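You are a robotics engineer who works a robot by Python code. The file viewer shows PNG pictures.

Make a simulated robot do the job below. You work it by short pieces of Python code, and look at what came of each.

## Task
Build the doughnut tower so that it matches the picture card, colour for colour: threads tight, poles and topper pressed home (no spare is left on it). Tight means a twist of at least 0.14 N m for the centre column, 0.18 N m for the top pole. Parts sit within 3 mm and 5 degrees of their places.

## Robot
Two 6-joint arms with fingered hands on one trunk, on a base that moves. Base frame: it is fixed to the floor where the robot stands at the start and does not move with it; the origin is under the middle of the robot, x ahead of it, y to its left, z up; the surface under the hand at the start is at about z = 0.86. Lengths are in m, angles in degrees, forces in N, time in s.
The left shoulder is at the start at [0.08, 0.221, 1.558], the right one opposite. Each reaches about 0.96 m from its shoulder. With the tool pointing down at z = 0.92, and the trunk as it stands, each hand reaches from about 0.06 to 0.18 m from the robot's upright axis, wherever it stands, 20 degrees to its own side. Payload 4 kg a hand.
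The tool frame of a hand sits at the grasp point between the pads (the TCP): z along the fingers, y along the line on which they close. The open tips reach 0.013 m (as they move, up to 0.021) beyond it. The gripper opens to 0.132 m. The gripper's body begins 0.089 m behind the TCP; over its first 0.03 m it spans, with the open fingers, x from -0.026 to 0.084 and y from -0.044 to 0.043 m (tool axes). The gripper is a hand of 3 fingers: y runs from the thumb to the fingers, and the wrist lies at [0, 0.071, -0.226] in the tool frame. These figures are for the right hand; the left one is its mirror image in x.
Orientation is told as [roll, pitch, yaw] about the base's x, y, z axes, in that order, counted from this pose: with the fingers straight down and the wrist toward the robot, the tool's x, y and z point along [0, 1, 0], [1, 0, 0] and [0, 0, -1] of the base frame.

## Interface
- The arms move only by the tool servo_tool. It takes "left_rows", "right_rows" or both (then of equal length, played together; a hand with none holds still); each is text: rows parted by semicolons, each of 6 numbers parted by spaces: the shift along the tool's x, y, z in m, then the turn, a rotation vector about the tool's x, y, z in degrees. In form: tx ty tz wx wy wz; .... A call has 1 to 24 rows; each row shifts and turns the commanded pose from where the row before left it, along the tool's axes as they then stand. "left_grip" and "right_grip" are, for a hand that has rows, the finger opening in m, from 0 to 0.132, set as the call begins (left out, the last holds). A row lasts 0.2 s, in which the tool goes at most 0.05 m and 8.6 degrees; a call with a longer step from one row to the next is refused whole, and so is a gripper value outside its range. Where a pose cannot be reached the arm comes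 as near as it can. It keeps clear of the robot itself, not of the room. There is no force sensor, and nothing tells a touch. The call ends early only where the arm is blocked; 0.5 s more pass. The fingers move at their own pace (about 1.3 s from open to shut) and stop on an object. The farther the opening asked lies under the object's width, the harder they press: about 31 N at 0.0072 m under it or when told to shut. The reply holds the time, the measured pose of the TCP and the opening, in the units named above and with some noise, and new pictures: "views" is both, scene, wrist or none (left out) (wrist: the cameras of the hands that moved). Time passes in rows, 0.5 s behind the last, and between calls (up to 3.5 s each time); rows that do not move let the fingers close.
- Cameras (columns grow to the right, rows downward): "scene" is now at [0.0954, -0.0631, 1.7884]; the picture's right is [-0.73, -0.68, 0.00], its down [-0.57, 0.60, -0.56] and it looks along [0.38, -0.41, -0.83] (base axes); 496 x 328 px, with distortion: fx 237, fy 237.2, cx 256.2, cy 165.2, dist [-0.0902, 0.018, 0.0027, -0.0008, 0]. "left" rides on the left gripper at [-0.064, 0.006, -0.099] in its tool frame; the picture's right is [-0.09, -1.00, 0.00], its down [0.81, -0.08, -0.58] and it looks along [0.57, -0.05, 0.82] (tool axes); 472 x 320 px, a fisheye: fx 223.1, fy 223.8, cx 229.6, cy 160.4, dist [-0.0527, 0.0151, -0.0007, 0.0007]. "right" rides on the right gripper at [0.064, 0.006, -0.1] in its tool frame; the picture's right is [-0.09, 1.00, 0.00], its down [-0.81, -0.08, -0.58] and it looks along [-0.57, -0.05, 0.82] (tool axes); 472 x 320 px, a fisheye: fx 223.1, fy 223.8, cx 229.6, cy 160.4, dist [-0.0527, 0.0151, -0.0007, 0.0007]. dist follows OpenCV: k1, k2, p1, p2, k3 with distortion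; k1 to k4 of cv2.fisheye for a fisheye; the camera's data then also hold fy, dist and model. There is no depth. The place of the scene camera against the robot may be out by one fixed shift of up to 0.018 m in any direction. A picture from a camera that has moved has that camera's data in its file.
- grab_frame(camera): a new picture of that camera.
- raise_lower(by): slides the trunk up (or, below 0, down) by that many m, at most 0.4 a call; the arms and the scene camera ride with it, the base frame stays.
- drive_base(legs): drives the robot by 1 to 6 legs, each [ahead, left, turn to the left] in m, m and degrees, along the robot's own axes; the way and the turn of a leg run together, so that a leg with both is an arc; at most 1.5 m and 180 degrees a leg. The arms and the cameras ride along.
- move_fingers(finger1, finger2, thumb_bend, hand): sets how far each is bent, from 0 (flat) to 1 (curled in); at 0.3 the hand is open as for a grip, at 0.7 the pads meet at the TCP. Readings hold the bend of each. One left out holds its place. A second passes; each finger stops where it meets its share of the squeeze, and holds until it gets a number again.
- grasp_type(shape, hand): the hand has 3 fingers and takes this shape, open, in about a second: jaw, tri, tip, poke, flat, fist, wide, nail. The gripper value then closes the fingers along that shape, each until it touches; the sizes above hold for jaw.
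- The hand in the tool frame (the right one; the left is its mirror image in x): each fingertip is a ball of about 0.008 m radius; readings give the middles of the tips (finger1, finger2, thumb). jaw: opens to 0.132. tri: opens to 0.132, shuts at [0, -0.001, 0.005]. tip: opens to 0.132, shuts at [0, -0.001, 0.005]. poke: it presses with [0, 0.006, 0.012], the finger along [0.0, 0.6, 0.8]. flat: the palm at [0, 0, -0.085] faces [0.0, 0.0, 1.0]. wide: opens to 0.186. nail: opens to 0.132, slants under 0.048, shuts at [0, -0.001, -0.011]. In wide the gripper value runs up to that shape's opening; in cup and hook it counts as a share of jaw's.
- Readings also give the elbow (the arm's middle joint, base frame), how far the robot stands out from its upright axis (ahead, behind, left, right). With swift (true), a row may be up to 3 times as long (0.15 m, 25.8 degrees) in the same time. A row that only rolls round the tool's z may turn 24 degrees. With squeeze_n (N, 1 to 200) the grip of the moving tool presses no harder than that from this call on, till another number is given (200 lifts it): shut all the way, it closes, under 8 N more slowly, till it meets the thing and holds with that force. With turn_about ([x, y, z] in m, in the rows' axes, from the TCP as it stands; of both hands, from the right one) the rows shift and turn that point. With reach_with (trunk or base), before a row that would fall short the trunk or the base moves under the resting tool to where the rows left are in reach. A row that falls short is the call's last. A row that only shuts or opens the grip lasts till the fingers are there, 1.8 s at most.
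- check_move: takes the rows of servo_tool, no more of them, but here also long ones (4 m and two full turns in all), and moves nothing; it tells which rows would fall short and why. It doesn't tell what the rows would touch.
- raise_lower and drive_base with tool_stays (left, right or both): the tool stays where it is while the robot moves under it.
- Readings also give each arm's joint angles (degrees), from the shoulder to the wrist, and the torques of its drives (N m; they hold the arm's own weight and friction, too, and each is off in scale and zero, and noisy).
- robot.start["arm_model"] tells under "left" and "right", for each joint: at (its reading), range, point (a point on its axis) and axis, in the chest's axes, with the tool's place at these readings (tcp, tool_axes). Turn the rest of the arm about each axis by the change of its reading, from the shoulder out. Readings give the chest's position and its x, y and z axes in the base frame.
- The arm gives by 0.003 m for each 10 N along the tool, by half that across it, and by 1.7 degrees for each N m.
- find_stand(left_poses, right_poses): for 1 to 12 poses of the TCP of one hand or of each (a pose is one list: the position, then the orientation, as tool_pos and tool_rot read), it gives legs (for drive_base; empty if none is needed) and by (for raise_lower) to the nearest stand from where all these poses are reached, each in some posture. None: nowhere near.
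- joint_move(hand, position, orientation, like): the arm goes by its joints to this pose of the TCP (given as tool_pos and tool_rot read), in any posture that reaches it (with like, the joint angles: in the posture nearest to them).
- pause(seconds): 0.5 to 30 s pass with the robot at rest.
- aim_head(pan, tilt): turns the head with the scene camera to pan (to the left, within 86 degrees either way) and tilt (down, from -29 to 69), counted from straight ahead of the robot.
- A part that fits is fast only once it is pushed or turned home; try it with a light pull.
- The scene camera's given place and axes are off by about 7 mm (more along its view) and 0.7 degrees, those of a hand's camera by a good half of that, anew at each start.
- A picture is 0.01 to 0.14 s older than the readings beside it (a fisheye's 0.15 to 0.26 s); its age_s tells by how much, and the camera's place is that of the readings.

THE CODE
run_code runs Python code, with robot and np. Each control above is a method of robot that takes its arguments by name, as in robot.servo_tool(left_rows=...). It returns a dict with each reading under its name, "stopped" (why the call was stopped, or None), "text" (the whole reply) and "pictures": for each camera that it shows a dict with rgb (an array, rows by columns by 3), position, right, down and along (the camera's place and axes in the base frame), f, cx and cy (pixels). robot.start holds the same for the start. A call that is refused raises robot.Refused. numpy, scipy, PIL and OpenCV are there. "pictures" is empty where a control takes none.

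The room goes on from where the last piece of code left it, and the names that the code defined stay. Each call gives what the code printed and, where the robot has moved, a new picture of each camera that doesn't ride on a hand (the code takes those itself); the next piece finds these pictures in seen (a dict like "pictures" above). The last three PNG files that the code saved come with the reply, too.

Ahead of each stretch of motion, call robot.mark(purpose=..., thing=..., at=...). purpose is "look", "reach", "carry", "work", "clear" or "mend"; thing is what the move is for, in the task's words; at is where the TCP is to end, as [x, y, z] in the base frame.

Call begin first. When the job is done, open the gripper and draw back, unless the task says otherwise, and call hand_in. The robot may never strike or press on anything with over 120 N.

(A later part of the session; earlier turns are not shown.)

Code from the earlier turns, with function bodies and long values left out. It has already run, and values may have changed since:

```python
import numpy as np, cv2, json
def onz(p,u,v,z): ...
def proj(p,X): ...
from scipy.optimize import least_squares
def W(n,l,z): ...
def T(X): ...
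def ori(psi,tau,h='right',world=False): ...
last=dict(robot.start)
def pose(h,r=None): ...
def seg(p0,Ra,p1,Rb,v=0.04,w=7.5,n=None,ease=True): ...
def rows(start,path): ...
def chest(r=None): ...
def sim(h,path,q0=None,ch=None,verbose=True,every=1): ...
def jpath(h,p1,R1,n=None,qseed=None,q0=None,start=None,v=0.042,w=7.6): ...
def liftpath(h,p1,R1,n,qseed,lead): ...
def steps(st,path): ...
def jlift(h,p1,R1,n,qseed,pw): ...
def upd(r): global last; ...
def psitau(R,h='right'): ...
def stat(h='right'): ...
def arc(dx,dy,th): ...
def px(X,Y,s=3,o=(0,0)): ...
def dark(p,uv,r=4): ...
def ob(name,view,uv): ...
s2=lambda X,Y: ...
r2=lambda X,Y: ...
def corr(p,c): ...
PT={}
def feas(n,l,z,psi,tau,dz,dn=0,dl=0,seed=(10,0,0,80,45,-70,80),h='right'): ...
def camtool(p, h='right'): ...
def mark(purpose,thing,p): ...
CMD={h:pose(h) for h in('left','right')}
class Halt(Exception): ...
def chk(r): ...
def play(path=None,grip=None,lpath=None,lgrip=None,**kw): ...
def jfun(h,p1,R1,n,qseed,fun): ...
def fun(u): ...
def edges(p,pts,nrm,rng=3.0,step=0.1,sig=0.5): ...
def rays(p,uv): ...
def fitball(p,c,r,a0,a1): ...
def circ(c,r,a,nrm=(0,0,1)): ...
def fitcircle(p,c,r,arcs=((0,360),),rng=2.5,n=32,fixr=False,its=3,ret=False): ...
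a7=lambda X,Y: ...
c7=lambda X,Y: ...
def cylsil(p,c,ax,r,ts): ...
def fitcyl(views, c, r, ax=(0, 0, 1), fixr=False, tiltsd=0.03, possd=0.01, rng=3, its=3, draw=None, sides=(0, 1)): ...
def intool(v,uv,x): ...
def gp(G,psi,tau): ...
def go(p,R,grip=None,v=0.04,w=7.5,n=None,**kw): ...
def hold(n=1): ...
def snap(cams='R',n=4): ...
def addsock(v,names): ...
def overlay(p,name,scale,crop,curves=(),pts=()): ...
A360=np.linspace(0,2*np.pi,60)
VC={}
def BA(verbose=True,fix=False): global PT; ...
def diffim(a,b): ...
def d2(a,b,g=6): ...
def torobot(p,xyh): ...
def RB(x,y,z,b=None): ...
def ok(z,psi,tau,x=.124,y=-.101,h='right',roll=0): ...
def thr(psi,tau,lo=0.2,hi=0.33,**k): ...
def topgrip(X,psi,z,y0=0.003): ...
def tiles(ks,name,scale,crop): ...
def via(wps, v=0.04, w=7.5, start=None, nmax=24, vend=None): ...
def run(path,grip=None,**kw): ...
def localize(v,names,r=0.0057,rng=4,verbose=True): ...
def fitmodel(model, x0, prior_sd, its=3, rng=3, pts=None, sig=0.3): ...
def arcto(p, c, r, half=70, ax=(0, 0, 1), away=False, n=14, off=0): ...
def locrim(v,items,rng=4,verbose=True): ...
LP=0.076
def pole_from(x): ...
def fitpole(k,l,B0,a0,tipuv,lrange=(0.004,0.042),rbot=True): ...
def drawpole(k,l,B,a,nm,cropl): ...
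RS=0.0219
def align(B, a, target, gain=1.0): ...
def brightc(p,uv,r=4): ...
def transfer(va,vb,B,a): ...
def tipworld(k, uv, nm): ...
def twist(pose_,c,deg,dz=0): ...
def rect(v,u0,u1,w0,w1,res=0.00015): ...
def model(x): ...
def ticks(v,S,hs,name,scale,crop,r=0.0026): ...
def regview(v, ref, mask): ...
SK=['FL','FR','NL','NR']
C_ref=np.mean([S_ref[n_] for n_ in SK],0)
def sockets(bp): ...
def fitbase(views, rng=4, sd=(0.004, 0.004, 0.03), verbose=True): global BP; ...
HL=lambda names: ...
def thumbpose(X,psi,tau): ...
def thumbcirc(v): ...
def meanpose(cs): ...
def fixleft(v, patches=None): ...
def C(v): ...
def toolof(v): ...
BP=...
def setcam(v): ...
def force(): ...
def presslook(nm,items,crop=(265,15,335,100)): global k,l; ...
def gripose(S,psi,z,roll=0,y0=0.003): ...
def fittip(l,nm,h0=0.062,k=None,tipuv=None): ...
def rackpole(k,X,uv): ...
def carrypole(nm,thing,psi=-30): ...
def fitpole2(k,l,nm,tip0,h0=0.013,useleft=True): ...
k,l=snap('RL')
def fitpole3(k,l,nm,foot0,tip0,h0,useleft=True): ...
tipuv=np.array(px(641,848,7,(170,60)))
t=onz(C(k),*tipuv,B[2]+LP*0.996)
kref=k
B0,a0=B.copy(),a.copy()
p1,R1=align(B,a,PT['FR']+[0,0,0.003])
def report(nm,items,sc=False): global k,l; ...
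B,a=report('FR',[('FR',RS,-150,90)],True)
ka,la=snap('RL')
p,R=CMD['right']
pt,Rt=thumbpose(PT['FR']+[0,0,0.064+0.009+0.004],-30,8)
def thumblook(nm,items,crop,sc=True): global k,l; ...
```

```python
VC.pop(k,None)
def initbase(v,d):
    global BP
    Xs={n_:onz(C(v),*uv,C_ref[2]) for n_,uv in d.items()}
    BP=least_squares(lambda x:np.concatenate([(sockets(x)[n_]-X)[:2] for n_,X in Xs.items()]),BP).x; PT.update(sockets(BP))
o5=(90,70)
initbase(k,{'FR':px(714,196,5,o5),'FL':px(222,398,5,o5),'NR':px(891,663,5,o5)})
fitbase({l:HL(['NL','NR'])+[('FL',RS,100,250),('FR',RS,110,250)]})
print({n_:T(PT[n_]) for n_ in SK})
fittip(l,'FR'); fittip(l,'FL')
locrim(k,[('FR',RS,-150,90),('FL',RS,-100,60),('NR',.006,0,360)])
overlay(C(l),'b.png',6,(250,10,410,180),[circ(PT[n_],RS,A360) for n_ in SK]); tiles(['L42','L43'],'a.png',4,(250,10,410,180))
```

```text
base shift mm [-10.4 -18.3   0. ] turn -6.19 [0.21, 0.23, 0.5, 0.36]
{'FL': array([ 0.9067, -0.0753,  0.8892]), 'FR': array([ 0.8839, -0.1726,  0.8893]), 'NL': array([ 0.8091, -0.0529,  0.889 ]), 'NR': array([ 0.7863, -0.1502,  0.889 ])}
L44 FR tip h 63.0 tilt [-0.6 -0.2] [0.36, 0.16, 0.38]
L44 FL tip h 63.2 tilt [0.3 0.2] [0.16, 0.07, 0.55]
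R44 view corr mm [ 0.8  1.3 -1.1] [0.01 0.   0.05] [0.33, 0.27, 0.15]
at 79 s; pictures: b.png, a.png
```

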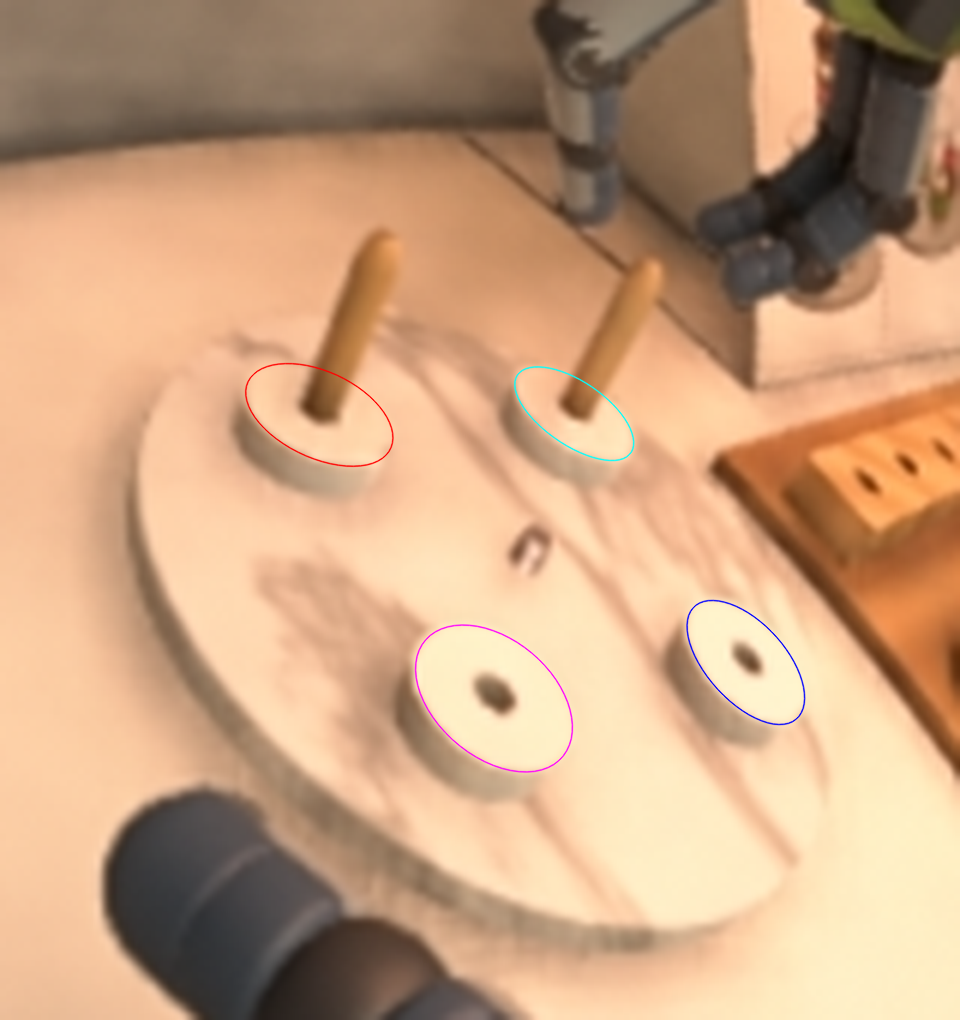

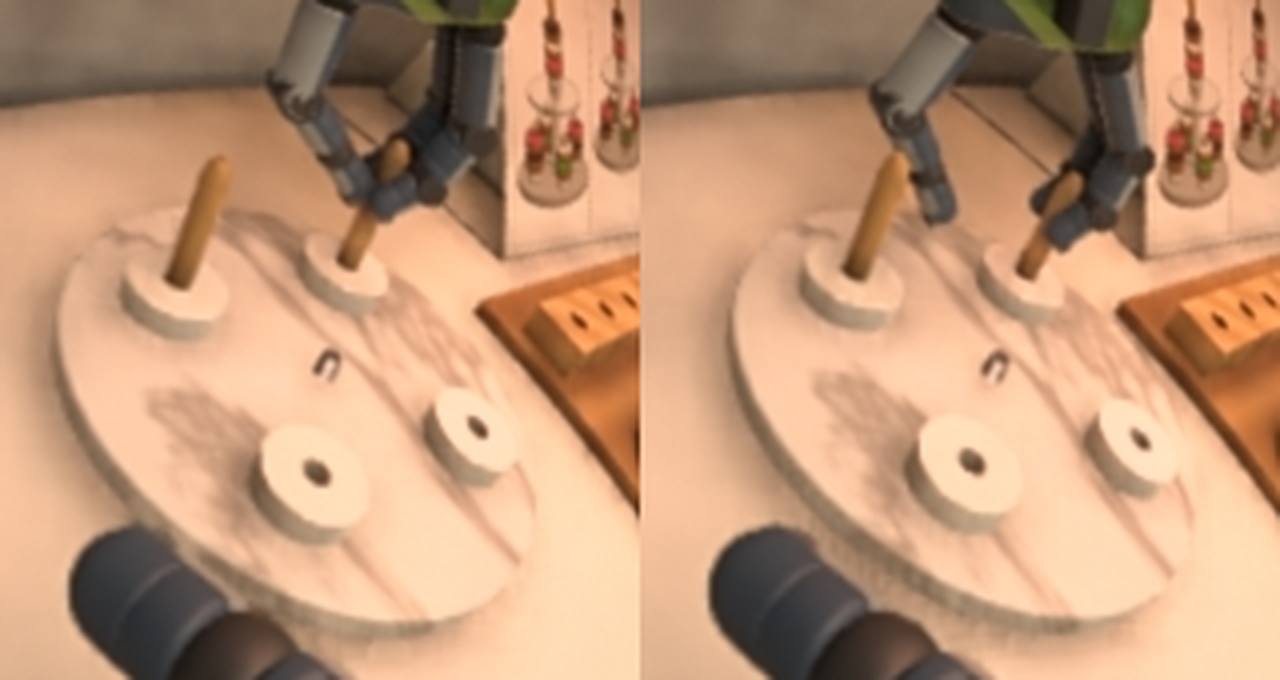

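```python
pt,Rt=toolof(k); TH=np.array([0,-0.0268,0.0037]); d=pt+Rt@TH-PT['FR']; print(T(d))
p,R=CMD['right']
go(p-d+[0,0,0.0755],R,v=0.015); stat()
TQ0=np.array(last['right_joint torques'])
IT=[('FR',RS,-150,50),('NR',.006,0,360)]
d=thumblook('FR',IT,(315,10,385,100))
```

```text
[0.0154 0.0228 0.0762]
right T [ 0.8684 -0.1958  0.9688] psi,tau,roll [-30.4   8.    0. ] err mm [-0.9  1.  -0.8] deg [-0.  -0.  -0.4] gap 0.0364 q [-12.5, 29.6, 0.0, 85.8, 23.7, -81.7, 133.7] chest z 1.3895 t 79.8
R45 F [0. 0.] thumb [ 0.0001 -0.0268  0.0035] thumb centre - socket [-0.3  0.1 75.7]
at 80 s; pictures: scene, a.png, b.png
```

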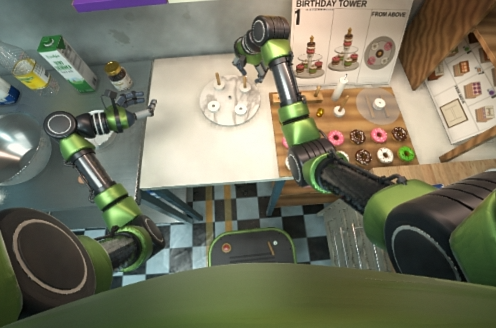

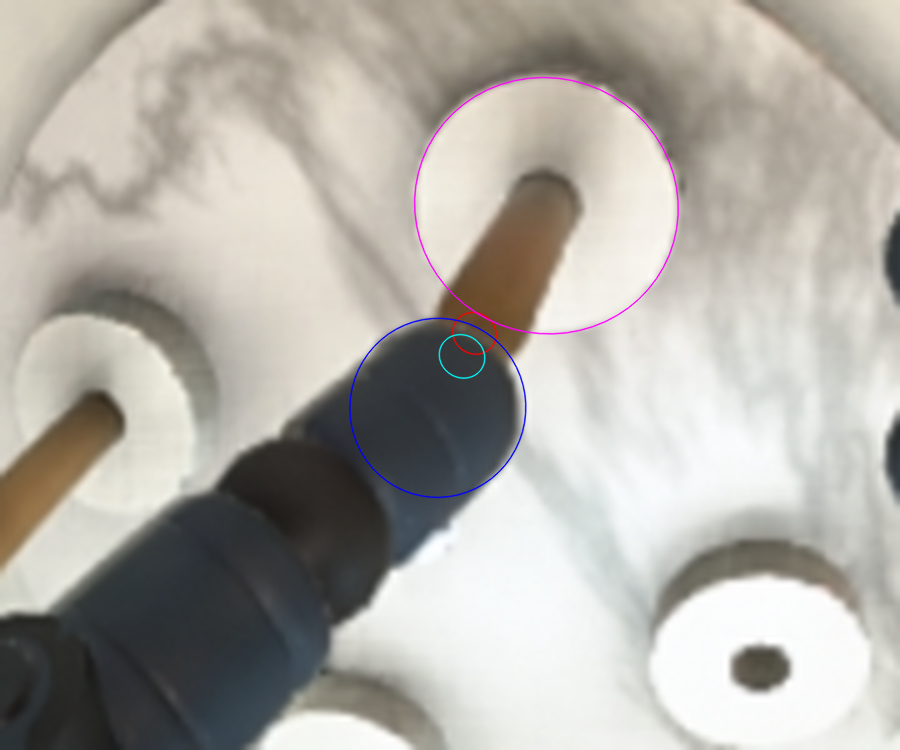

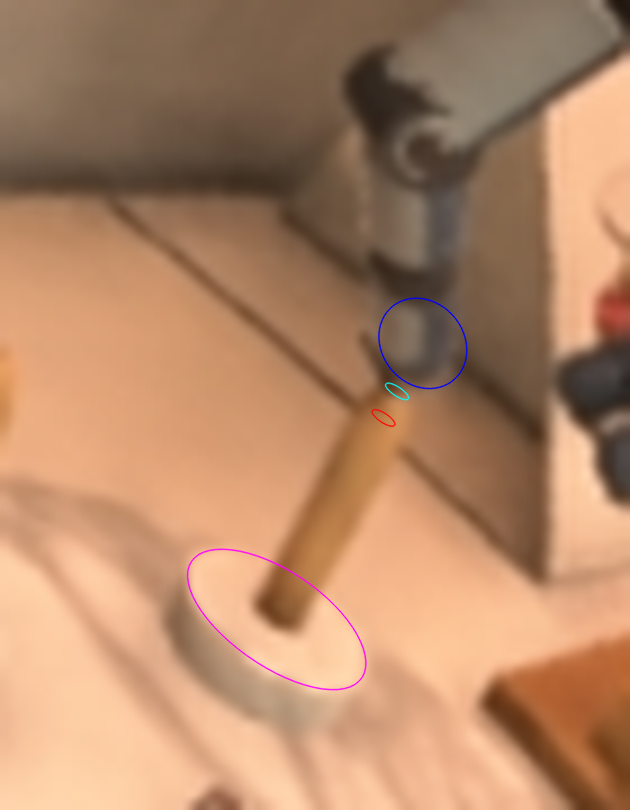

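```python
p,R=CMD['right']
play([(p+[0,0,-z],R) for z in(0.003,0.006)]); stat(); d=thumblook('FR',IT,(315,10,385,100),False)
play([(p+[0,0,-0.006]+u*W(-0.0003,-0.0008,-0.015),R) for u in(.2,.45,.7,.9,1)]); stat(); d=thumblook('FR',IT,(315,10,385,100),False)
```

```text
right T [ 0.8701 -0.1939  0.9649] psi,tau,roll [-30.3   8.2  -0.2] err mm [0.8 2.9 1.3] deg [ 0.07 -0.27 -0.3 ] gap 0.0368 q [-12.5, 29.4, 0.0, 85.2, 23.8, -80.8, 133.4] chest z 1.3895 t 80.7
R46 F [3.7 3.8] thumb [ 0.0001 -0.0268  0.0035] thumb centre - socket [-0.9  0.1 71.5]
right T [ 0.8713 -0.1926  0.9621] psi,tau,roll [-30.1   8.7  -1.7] err mm [ 2.3  5.  13.5] deg [ 1.12 -1.46 -0.11] gap 0.0368 q [-12.2, 28.9, 0.0, 85.0, 24.9, -78.9, 132.4] chest z 1.3897 t 82.6
R47 F [24.  18.7] thumb [ 0.0002 -0.026   0.0034] thumb centre - socket [ 0.2  1.  70. ]
at 83 s; pictures: scene, a.png, b.png
```

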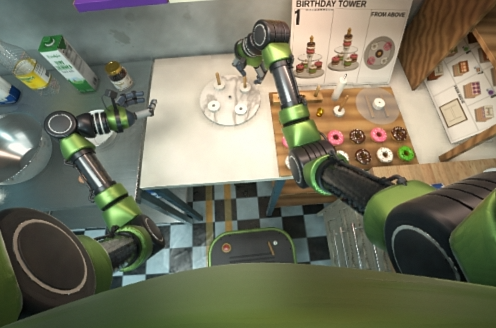

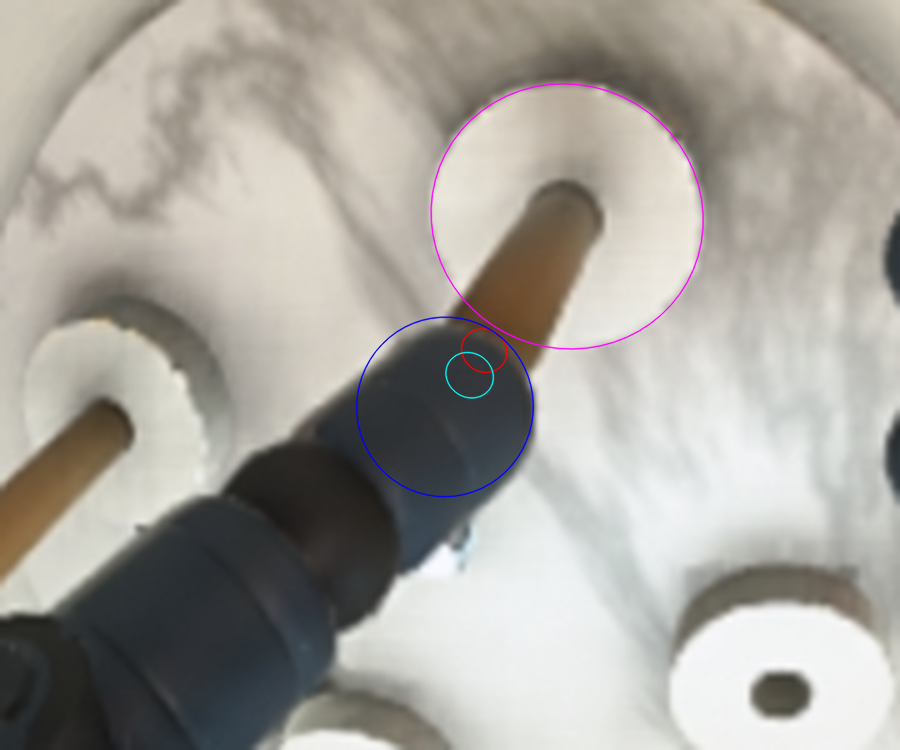

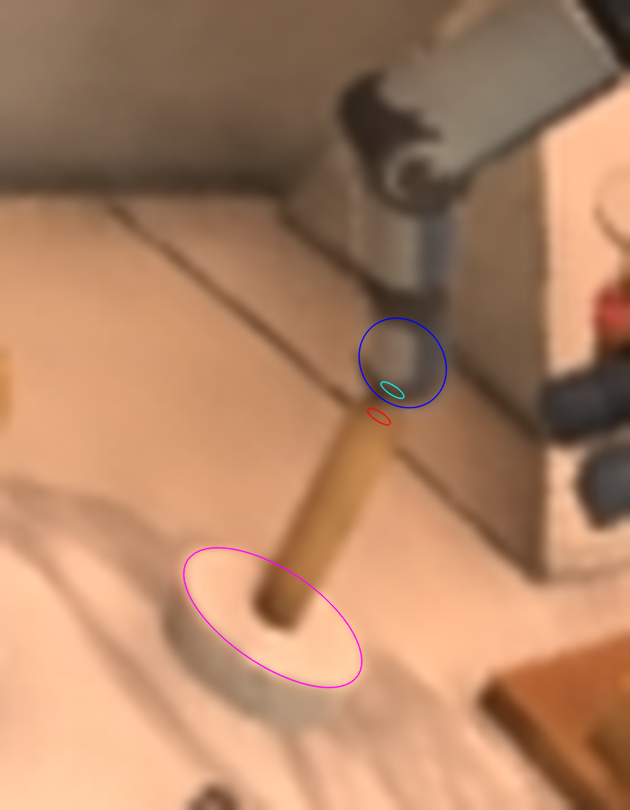

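```python
def pulltest(nm,items,cropl,psi=-30):
    global TQ0,k,l
    p,R=CMD['right']
    pg,Rg=gripose(PT[nm],psi,0.938,0,y0=0.002)
    run(via([(np.r_[p[:2],0.973],R),(pg+[0,0,0.028],Rg),(pg,Rg)],v=0.02),0.026)
    k=snap('R'); setcam(k); locrim(k,items,verbose=False,rng=5); off=toolof(k)[0]-CMD['right'][0]; print('off',T(off)*1000)
    if np.linalg.norm(off[:2])>0.0013: pg=pg-off*[1,1,0]; go(pg,Rg,n=1)
    play(hold(),0.0,squeeze_n=2); print(last['right_fingertips'])
    ka,la=snap('RL'); TQ0=np.array(last['right_joint torques'])
    play([(pg+[0,0,z],Rg) for z in(0.002,0.004,0.006)]); print(last['right_fingertips'],np.round(force(),1))
    k,l=snap('RL')
    tiles([ka,k],'a.png',5,(180,70,285,200)); tiles([la,l],'b.png',9,cropl)
pulltest('FR',[('FR',RS,-150,70)],(315,20,385,105))
```

```text
off [-0.1703  0.9674  1.7353]
[[0.0125, 0.0112, 0.006], [-0.0119, 0.0071, 0.0046], [0.0, -0.0095, 0.0057]]
[[0.0113, 0.0101, 0.0064], [-0.0119, 0.0071, 0.0046], [0.0, -0.0095, 0.0057]] [-3.4 -2. ]
at 87 s; pictures: scene, a.png, b.png
```

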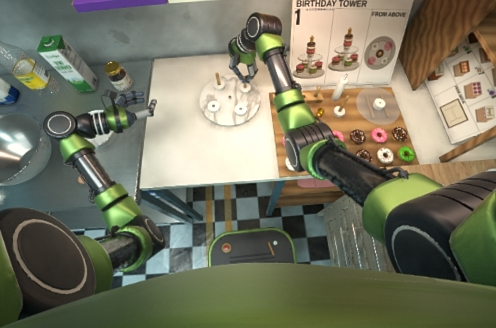

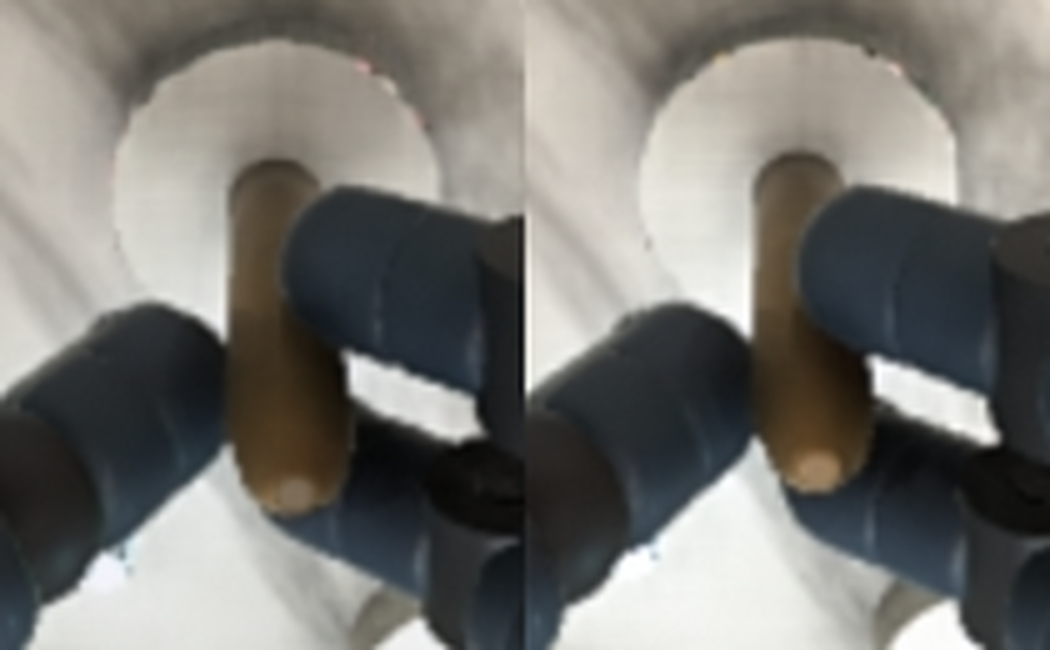

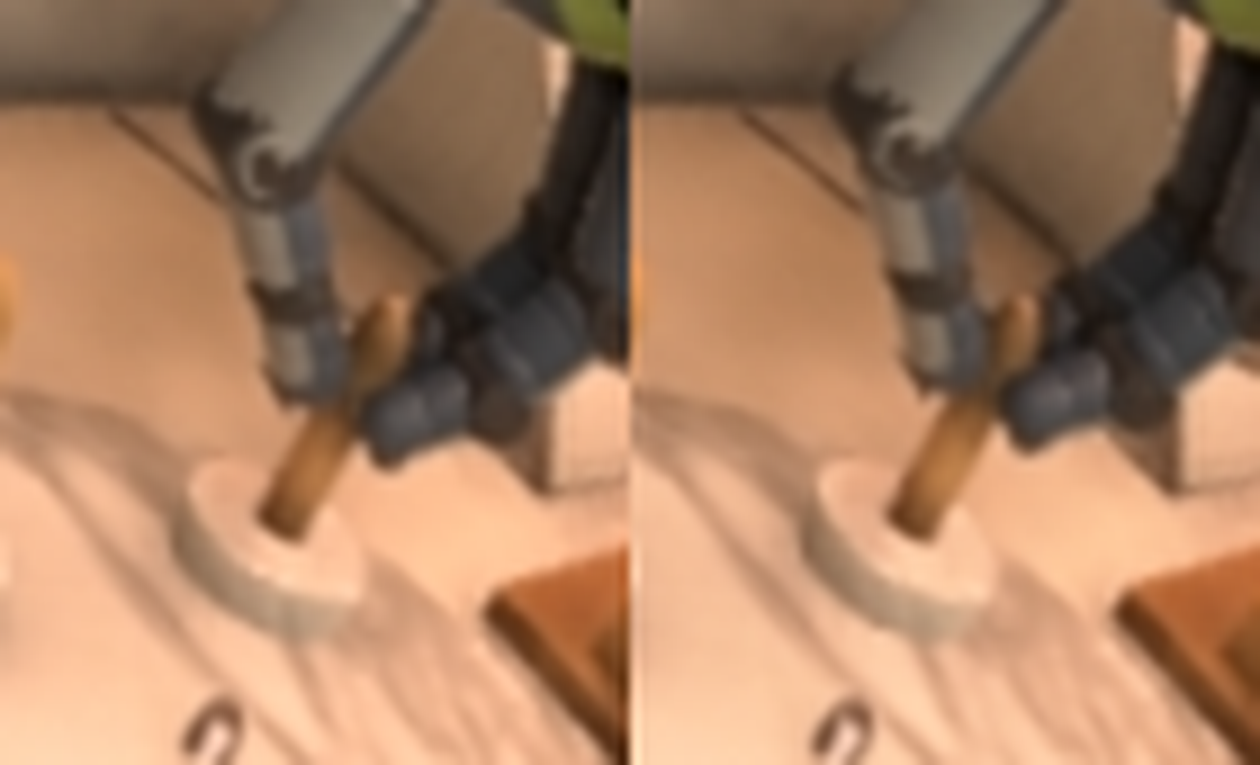

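```python
p,R=CMD['right']
mark('clear','third pole',p+[0,0,0.03])
play(hold(),0.026,squeeze_n=8)
pg,Rg=gripose(W(.8202,-.432,0),-38,0.934,-4)
mark('reach','fourth pole',pg)
path=via([(p+[0,0,0.028],R),(pg+W(0.005,0.03,0.042),Rg),(pg+[0,0,0.022],Rg)],v=0.035)
run(path); stat()
k=snap('R'); setcam(k)
X0=W(.8202,-.432,0.9478)
X=rackpole(k,X0,proj(C(k),X0)[0])
overlay(C(k),'a.png',4,(110,20,400,220),cylsil(C(k),np.r_[X[:2],0.92],np.array([0,0,1.]),0.0059,np.linspace(-.028,.016,10))+[circ(np.r_[X[:2],0.9478],.0017,A360),circ(np.r_[X[:2],0.8925],.0066,A360)])
```

```text
right T [ 0.8213 -0.4271  0.9549] psi,tau,roll [-38.3   0.3   3.6] err mm [-0.9  2.4 -0.9] deg [ 0.13 -0.48 -0.28] gap 0.026 q [12.3, 25.9, 0.0, 90.4, 32.3, -96.9, 125.5] chest z 1.3885 t 91.6
hole [ 0.8191 -0.4317  0.8925] 0.2978805737248107 tip [ 0.8182 -0.4302  0.9478]
at 92 s; pictures: scene, a.png
```

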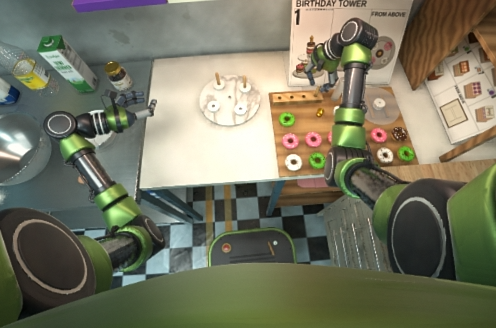

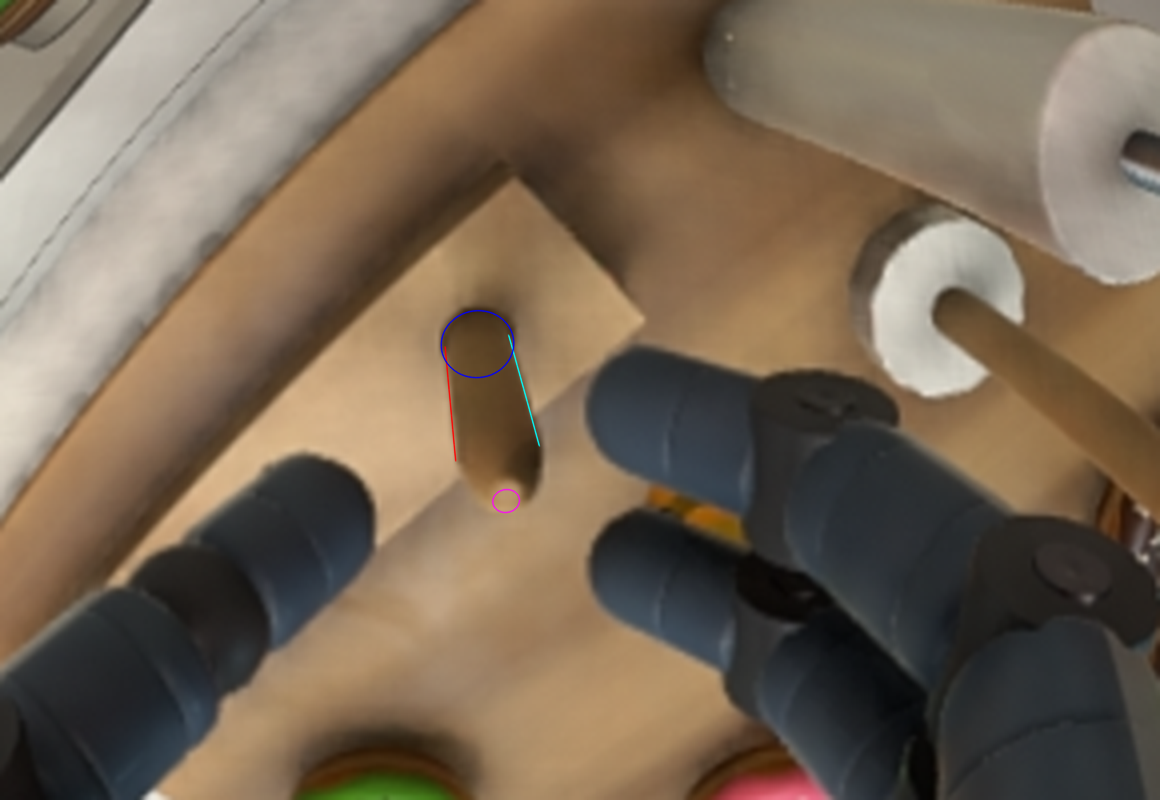

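```python
pg,Rg=gripose(X,-38,0.934,-4)
go(pg,Rg,v=0.012)
play(hold(),0.0,squeeze_n=3.5); print(last['right_fingertips'])
kb=snap('R')
p,R=CMD['right']; pb,Rb=gripose(PT['NL'],-30,0.957,-4)
mark('carry','fourth pole',gripose(PT['NL'],-30,0.936,-4)[0])
run(via([(p+[0,0,0.022],R),(p+W(0,0.004,0.040),R),(pb+W(0,-0.03,0.015),Rb),(pb,Rb)],v=0.033)); stat(); print(last['right_fingertips'])
k,l=snap('RL'); setcam(k); fixleft(l); fitbase({l:HL(['NR'])+[('FL',RS,100,250),('FR',RS,110,250),('NL',RS,90,230)]})
locrim(k,[('NL',RS,-150,70)])
overlay(C(k),'a.png',7,(170,60,290,190),[circ(PT['NL'],0.006,A360),circ(PT['NL'],RS,A360)]); overlay(C(l),'b.png',10,(305,45,385,150),[circ(PT['NL'],0.006,A360),circ(PT['NL'],RS,A360)])
```

```text
[[0.0115, 0.0102, 0.0056], [-0.0129, 0.0054, 0.0047], [-0.0008, -0.0087, 0.0041]]
right T [ 0.8111 -0.0476  0.9564] psi,tau,roll [-30.4   0.3   4. ] err mm [ 0.4  2.4 -0.4] deg [-0.15 -0.26 -0.38] gap 0.0008 q [-27.4, 33.5, 0.0, 78.1, 18.5, -80.1, 149.7] chest z 1.3898 t 98.6
[[0.0121, 0.01, 0.0059], [-0.0129, 0.0054, 0.0047], [-0.0008, -0.0087, 0.0041]]
base shift mm [-10.6 -18.2   0. ] turn -6.11 [0.17, 0.22, 0.77, 0.32]
R53 view corr mm [-1.4  0.3  0.4] [-0.03  0.01  0.  ] [0.54]
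at 99 s; pictures: scene, a.png, b.png
```

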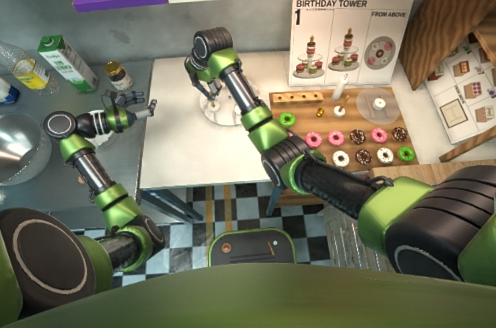

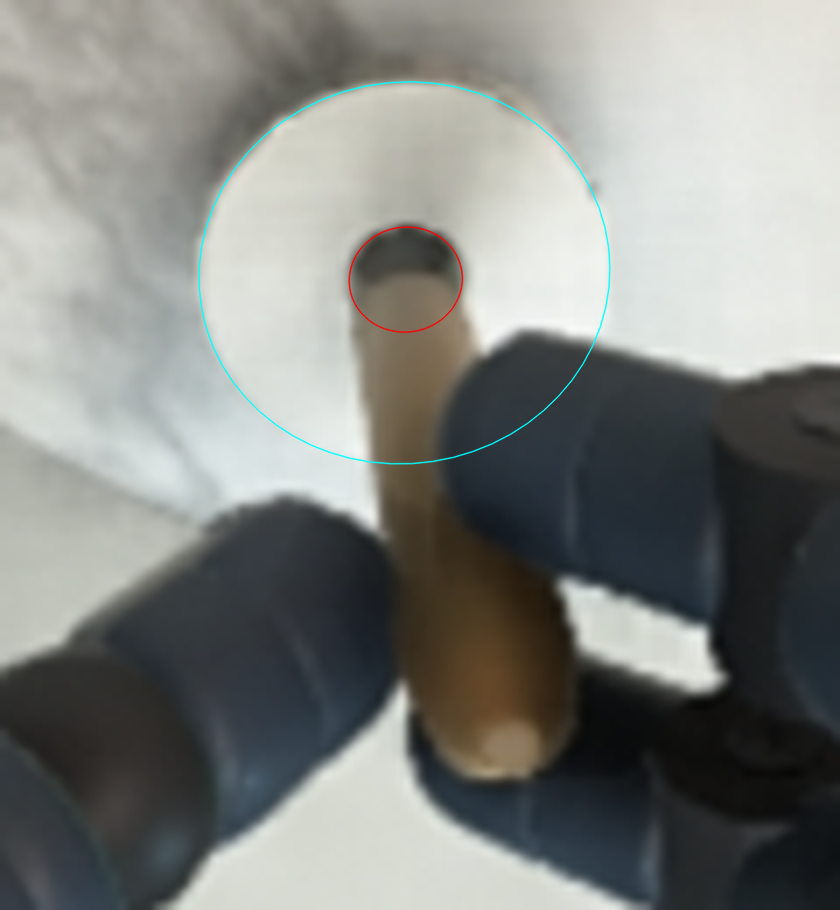

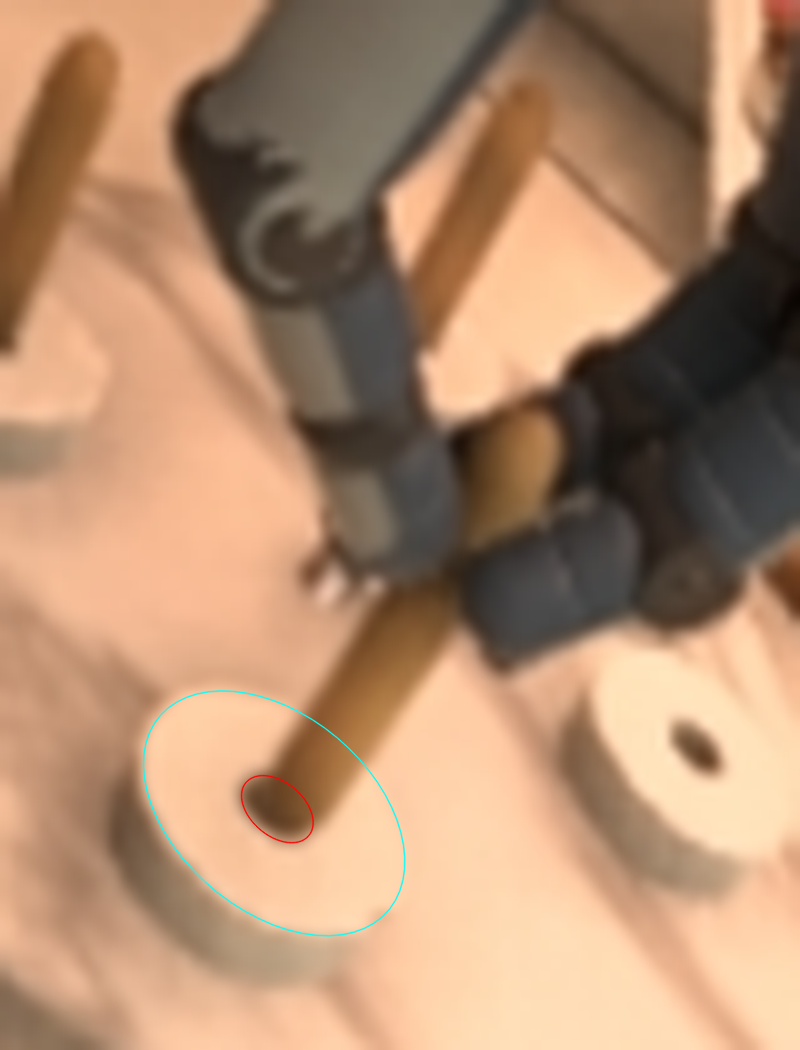

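```python
_bc=brightc
def brightc(p,uv,r=4): return np.array(uv,float)
B,a,tipuv=fitpole3(k,l,'NL',px(410,326,7,(170,60)),px(512,744,7,(170,60)),0.0075)
kref=k; B0,a0=B.copy(),a.copy()
p1,R1=align(B,a,PT['NL']+[0,0,0.003],0.7)
go(p1,R1,n=2); stat()
TQ0=np.array(last['right_joint torques'])
B,a=report('NL',[('NL',RS,-150,90)],True)
drawpole(k,l,B,a,'NL',(305,70,375,150))
```

```text
foot - socket [-2.   1.2  7.3] tilt [ 1.3 -2. ] [0.55, 0.1, 0.13] left off [-0. -0.] tip res [0.1 0.1]
right T [ 0.812  -0.0498  0.9517] psi,tau,roll [-30.5   1.6   4.6] err mm [ 0.3  0.1 -0.8] deg [ 0.09 -0.16 -0.38] gap 0.0008 q [-27.8, 33.5, 0.0, 77.5, 16.8, -79.6, 149.4] chest z 1.3898 t 99.5
R54 unslipped foot mm [ 0.6 -0.5  4. ] tilt [ 0.4 -0.6] F [0. 0.]
at 100 s; pictures: scene, a.png, b.png
```

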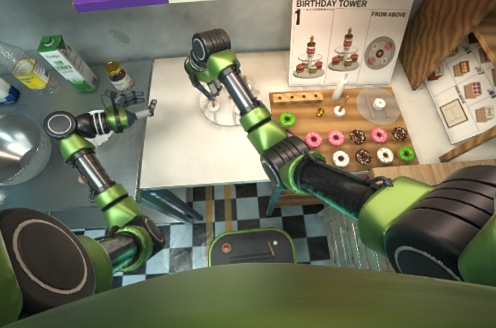

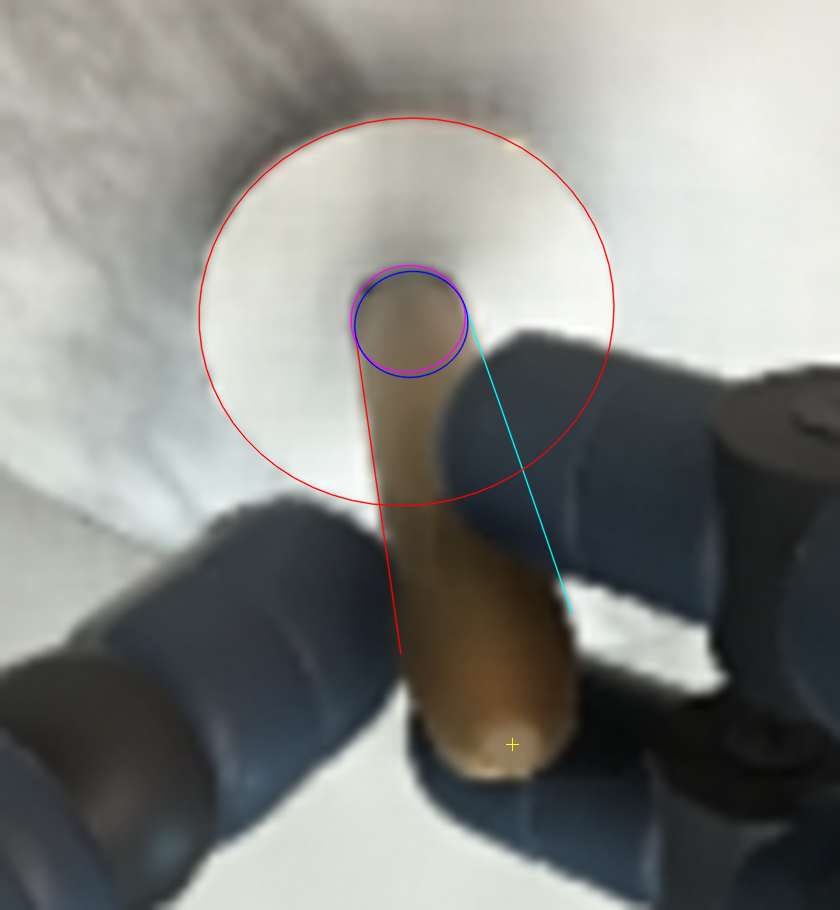

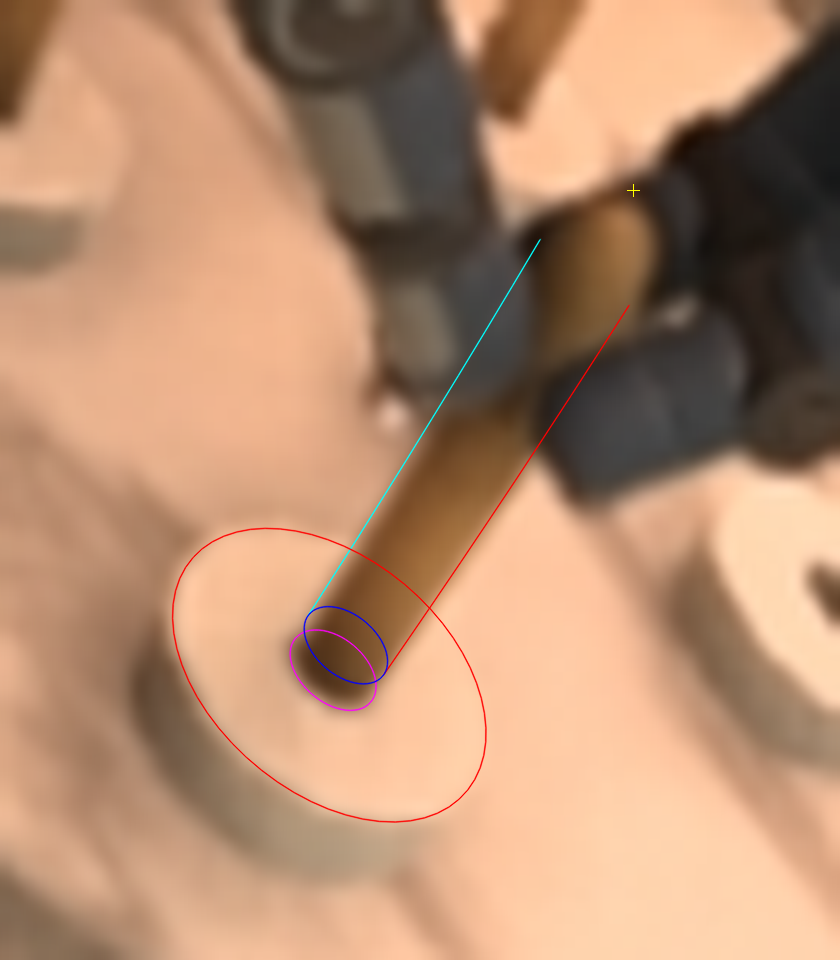

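```python
p,R=CMD['right']
play([(p+[0,0,-z],R) for z in(0.002,0.005,0.009,0.013,0.0155)]); stat(); print(last['right_fingertips'])
B,a=report('NL',[('NL',RS,-150,90)],True)
drawpole(k,l,B,a,'NL',(305,70,375,150))
```

```text
right T [ 0.8124 -0.0488  0.9377] psi,tau,roll [-30.4   1.6   4.7] err mm [0.7 1.  0.7] deg [ 0.01 -0.11 -0.28] gap 0.0007 q [-28.0, 33.0, 0.0, 75.9, 16.8, -77.6, 148.8] chest z 1.3899 t 100.9
[[0.0121, 0.01, 0.0059], [-0.012, 0.0055, 0.0046], [-0.0008, -0.0087, 0.0041]]
R55 unslipped foot mm [  0.3   0.  -12. ] tilt [ 0.4 -0.6] F [3.7 1.8]
at 101 s; pictures: scene, a.png, b.png
```

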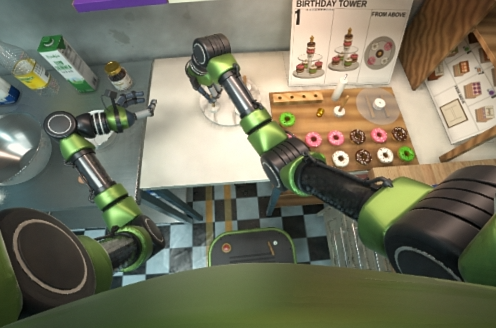

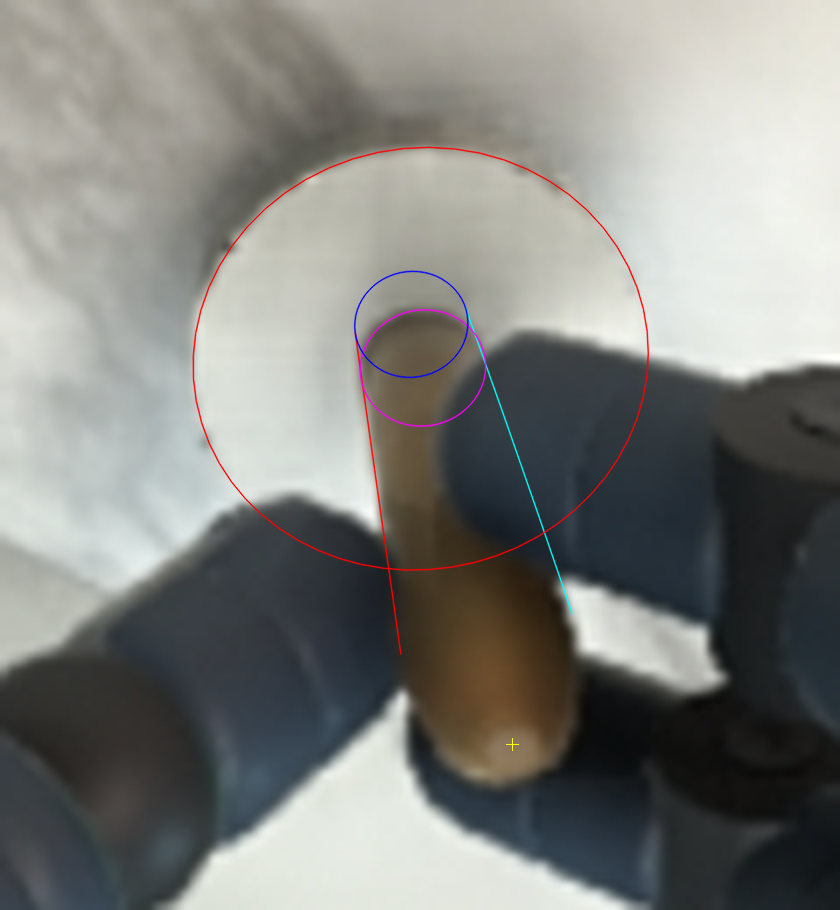

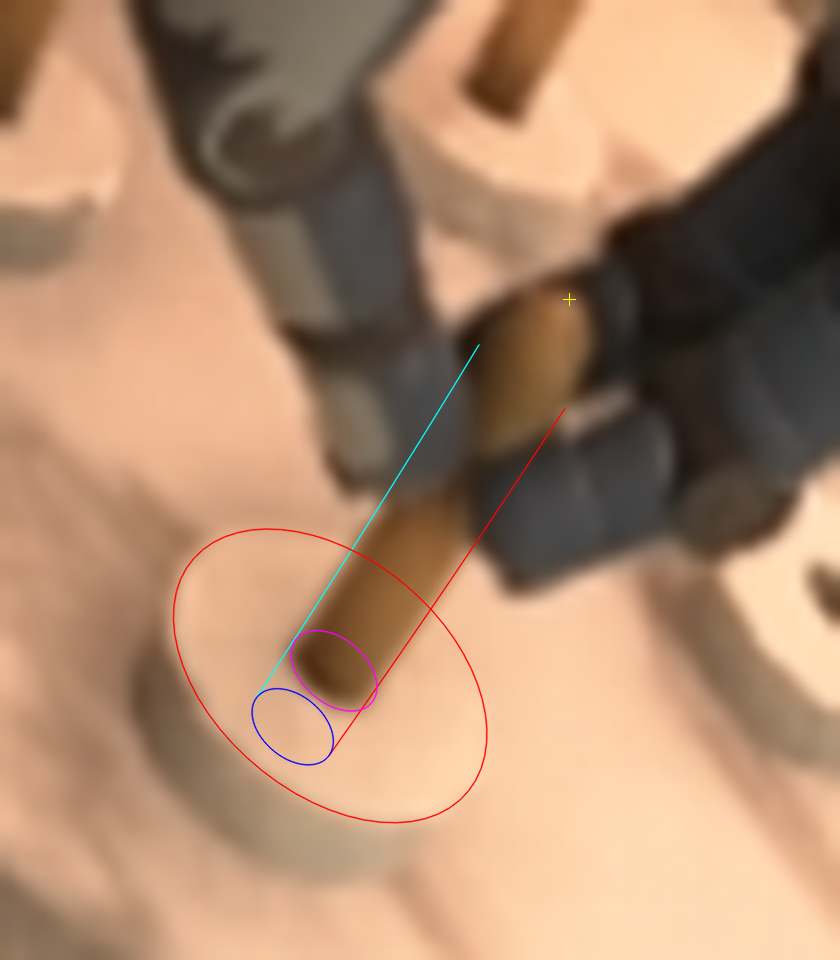

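```python
def tothumb(nm,thing,items,crop):
    global TQ0
    play(hold(),0.036,squeeze_n=40)
    la=snap('L'); fixleft(la)
    p,R=CMD['right']
    pt,Rt=thumbpose(PT[nm]+[0,0,0.0765],-30,8)
    mark('work',thing,pt-[0,0,0.007])
    run(via([(p+[0,0,0.034]+0.004*R[:,1],ori(-30,3)),(pt,Rt)],v=0.02)); stat()
    TQ0=np.array(last['right_joint torques'])
    return thumblook(nm,items,crop)
IT=[('NL',RS,-150,50)]
d=tothumb('NL','fourth pole',IT,(315,55,385,150))
```

```text
right T [ 0.7943 -0.0752  0.9686] psi,tau,roll [-30.2   8.1   0.2] err mm [-0.6  0.7 -0.5] deg [-0.22  0.01 -0.2 ] gap 0.0359 q [-27.6, 25.5, 0.0, 92.4, 14.6, -79.7, 147.3] chest z 1.3898 t 103.9
R57 F [0. 0.] thumb [ 0.0005 -0.0273  0.0049] thumb centre - socket [-0.9 -0.2 76.4]
at 104 s; pictures: scene, a.png, b.png
```

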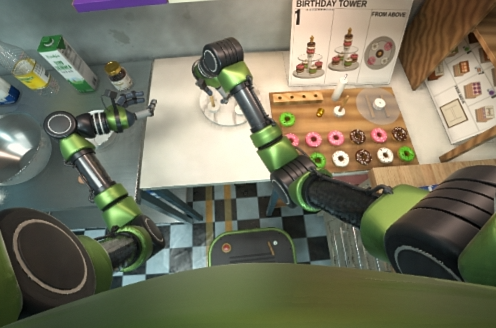

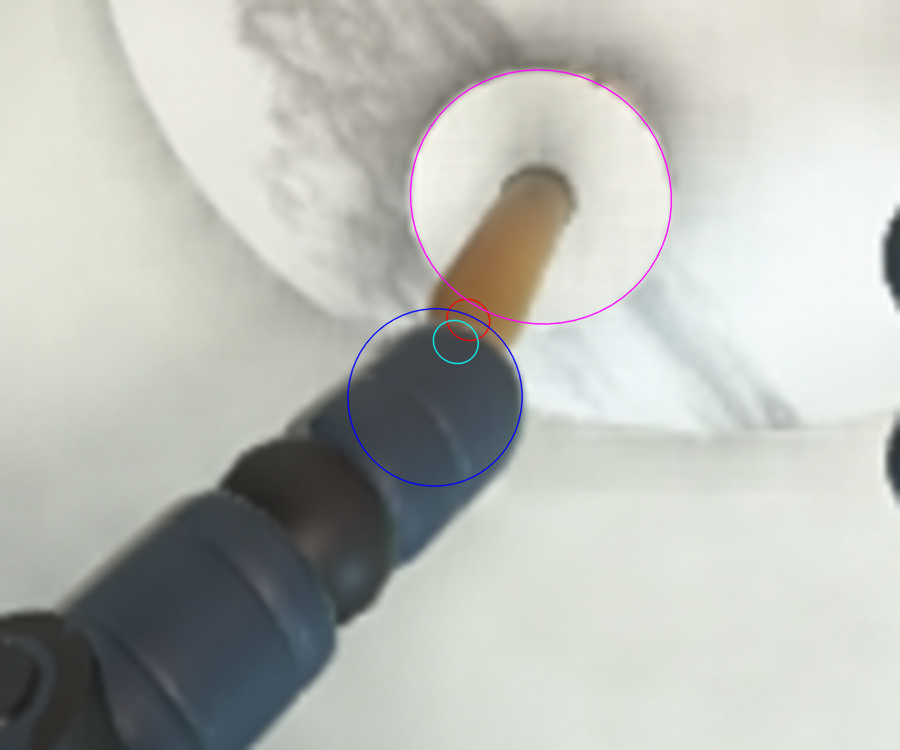

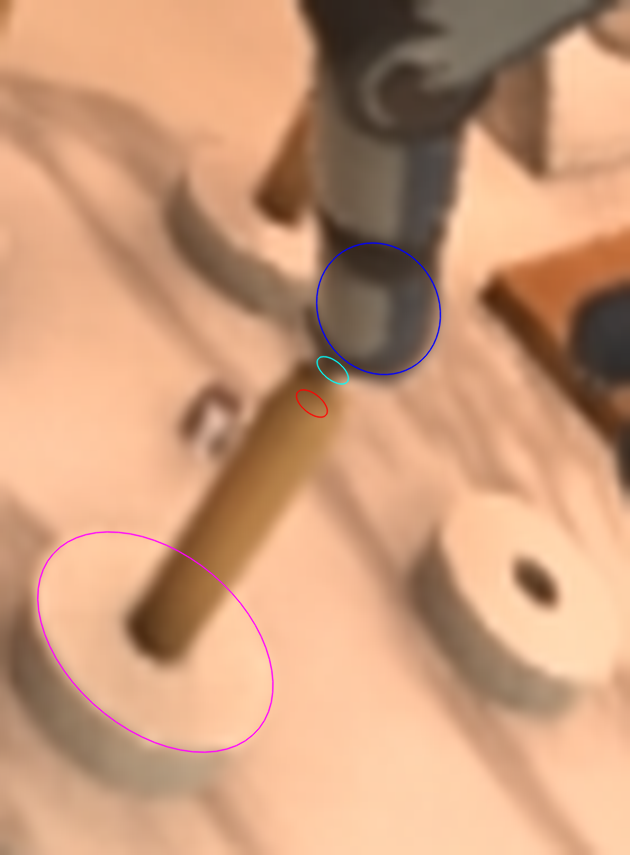

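```python
p,R=CMD['right']; p=p+W(0.0009,0,0)
play([(p+[0,0,-z],R) for z in(0.003,0.006)]+[(p+[0,0,-0.006]+u*W(-0.0003,-0.0008,-0.0155),R) for u in(.2,.45,.7,.9,1,1)]); stat(); d=thumblook('NL',IT,(315,55,385,150),False)
```

```text
right T [ 0.7973 -0.0735  0.9597] psi,tau,roll [-30.2   8.5  -1.5] err mm [ 1.7  3.2 12.1] deg [ 1.05 -1.18 -0.21] gap 0.0376 q [-27.3, 24.6, 0.0, 91.6, 15.4, -76.7, 146.5] chest z 1.3879 t 105.7
R58 F [21.6 16.6] thumb [-0.0001 -0.0276  0.0026] thumb centre - socket [ 1.1  2.6 68. ]
at 106 s; pictures: scene, a.png, b.png
```

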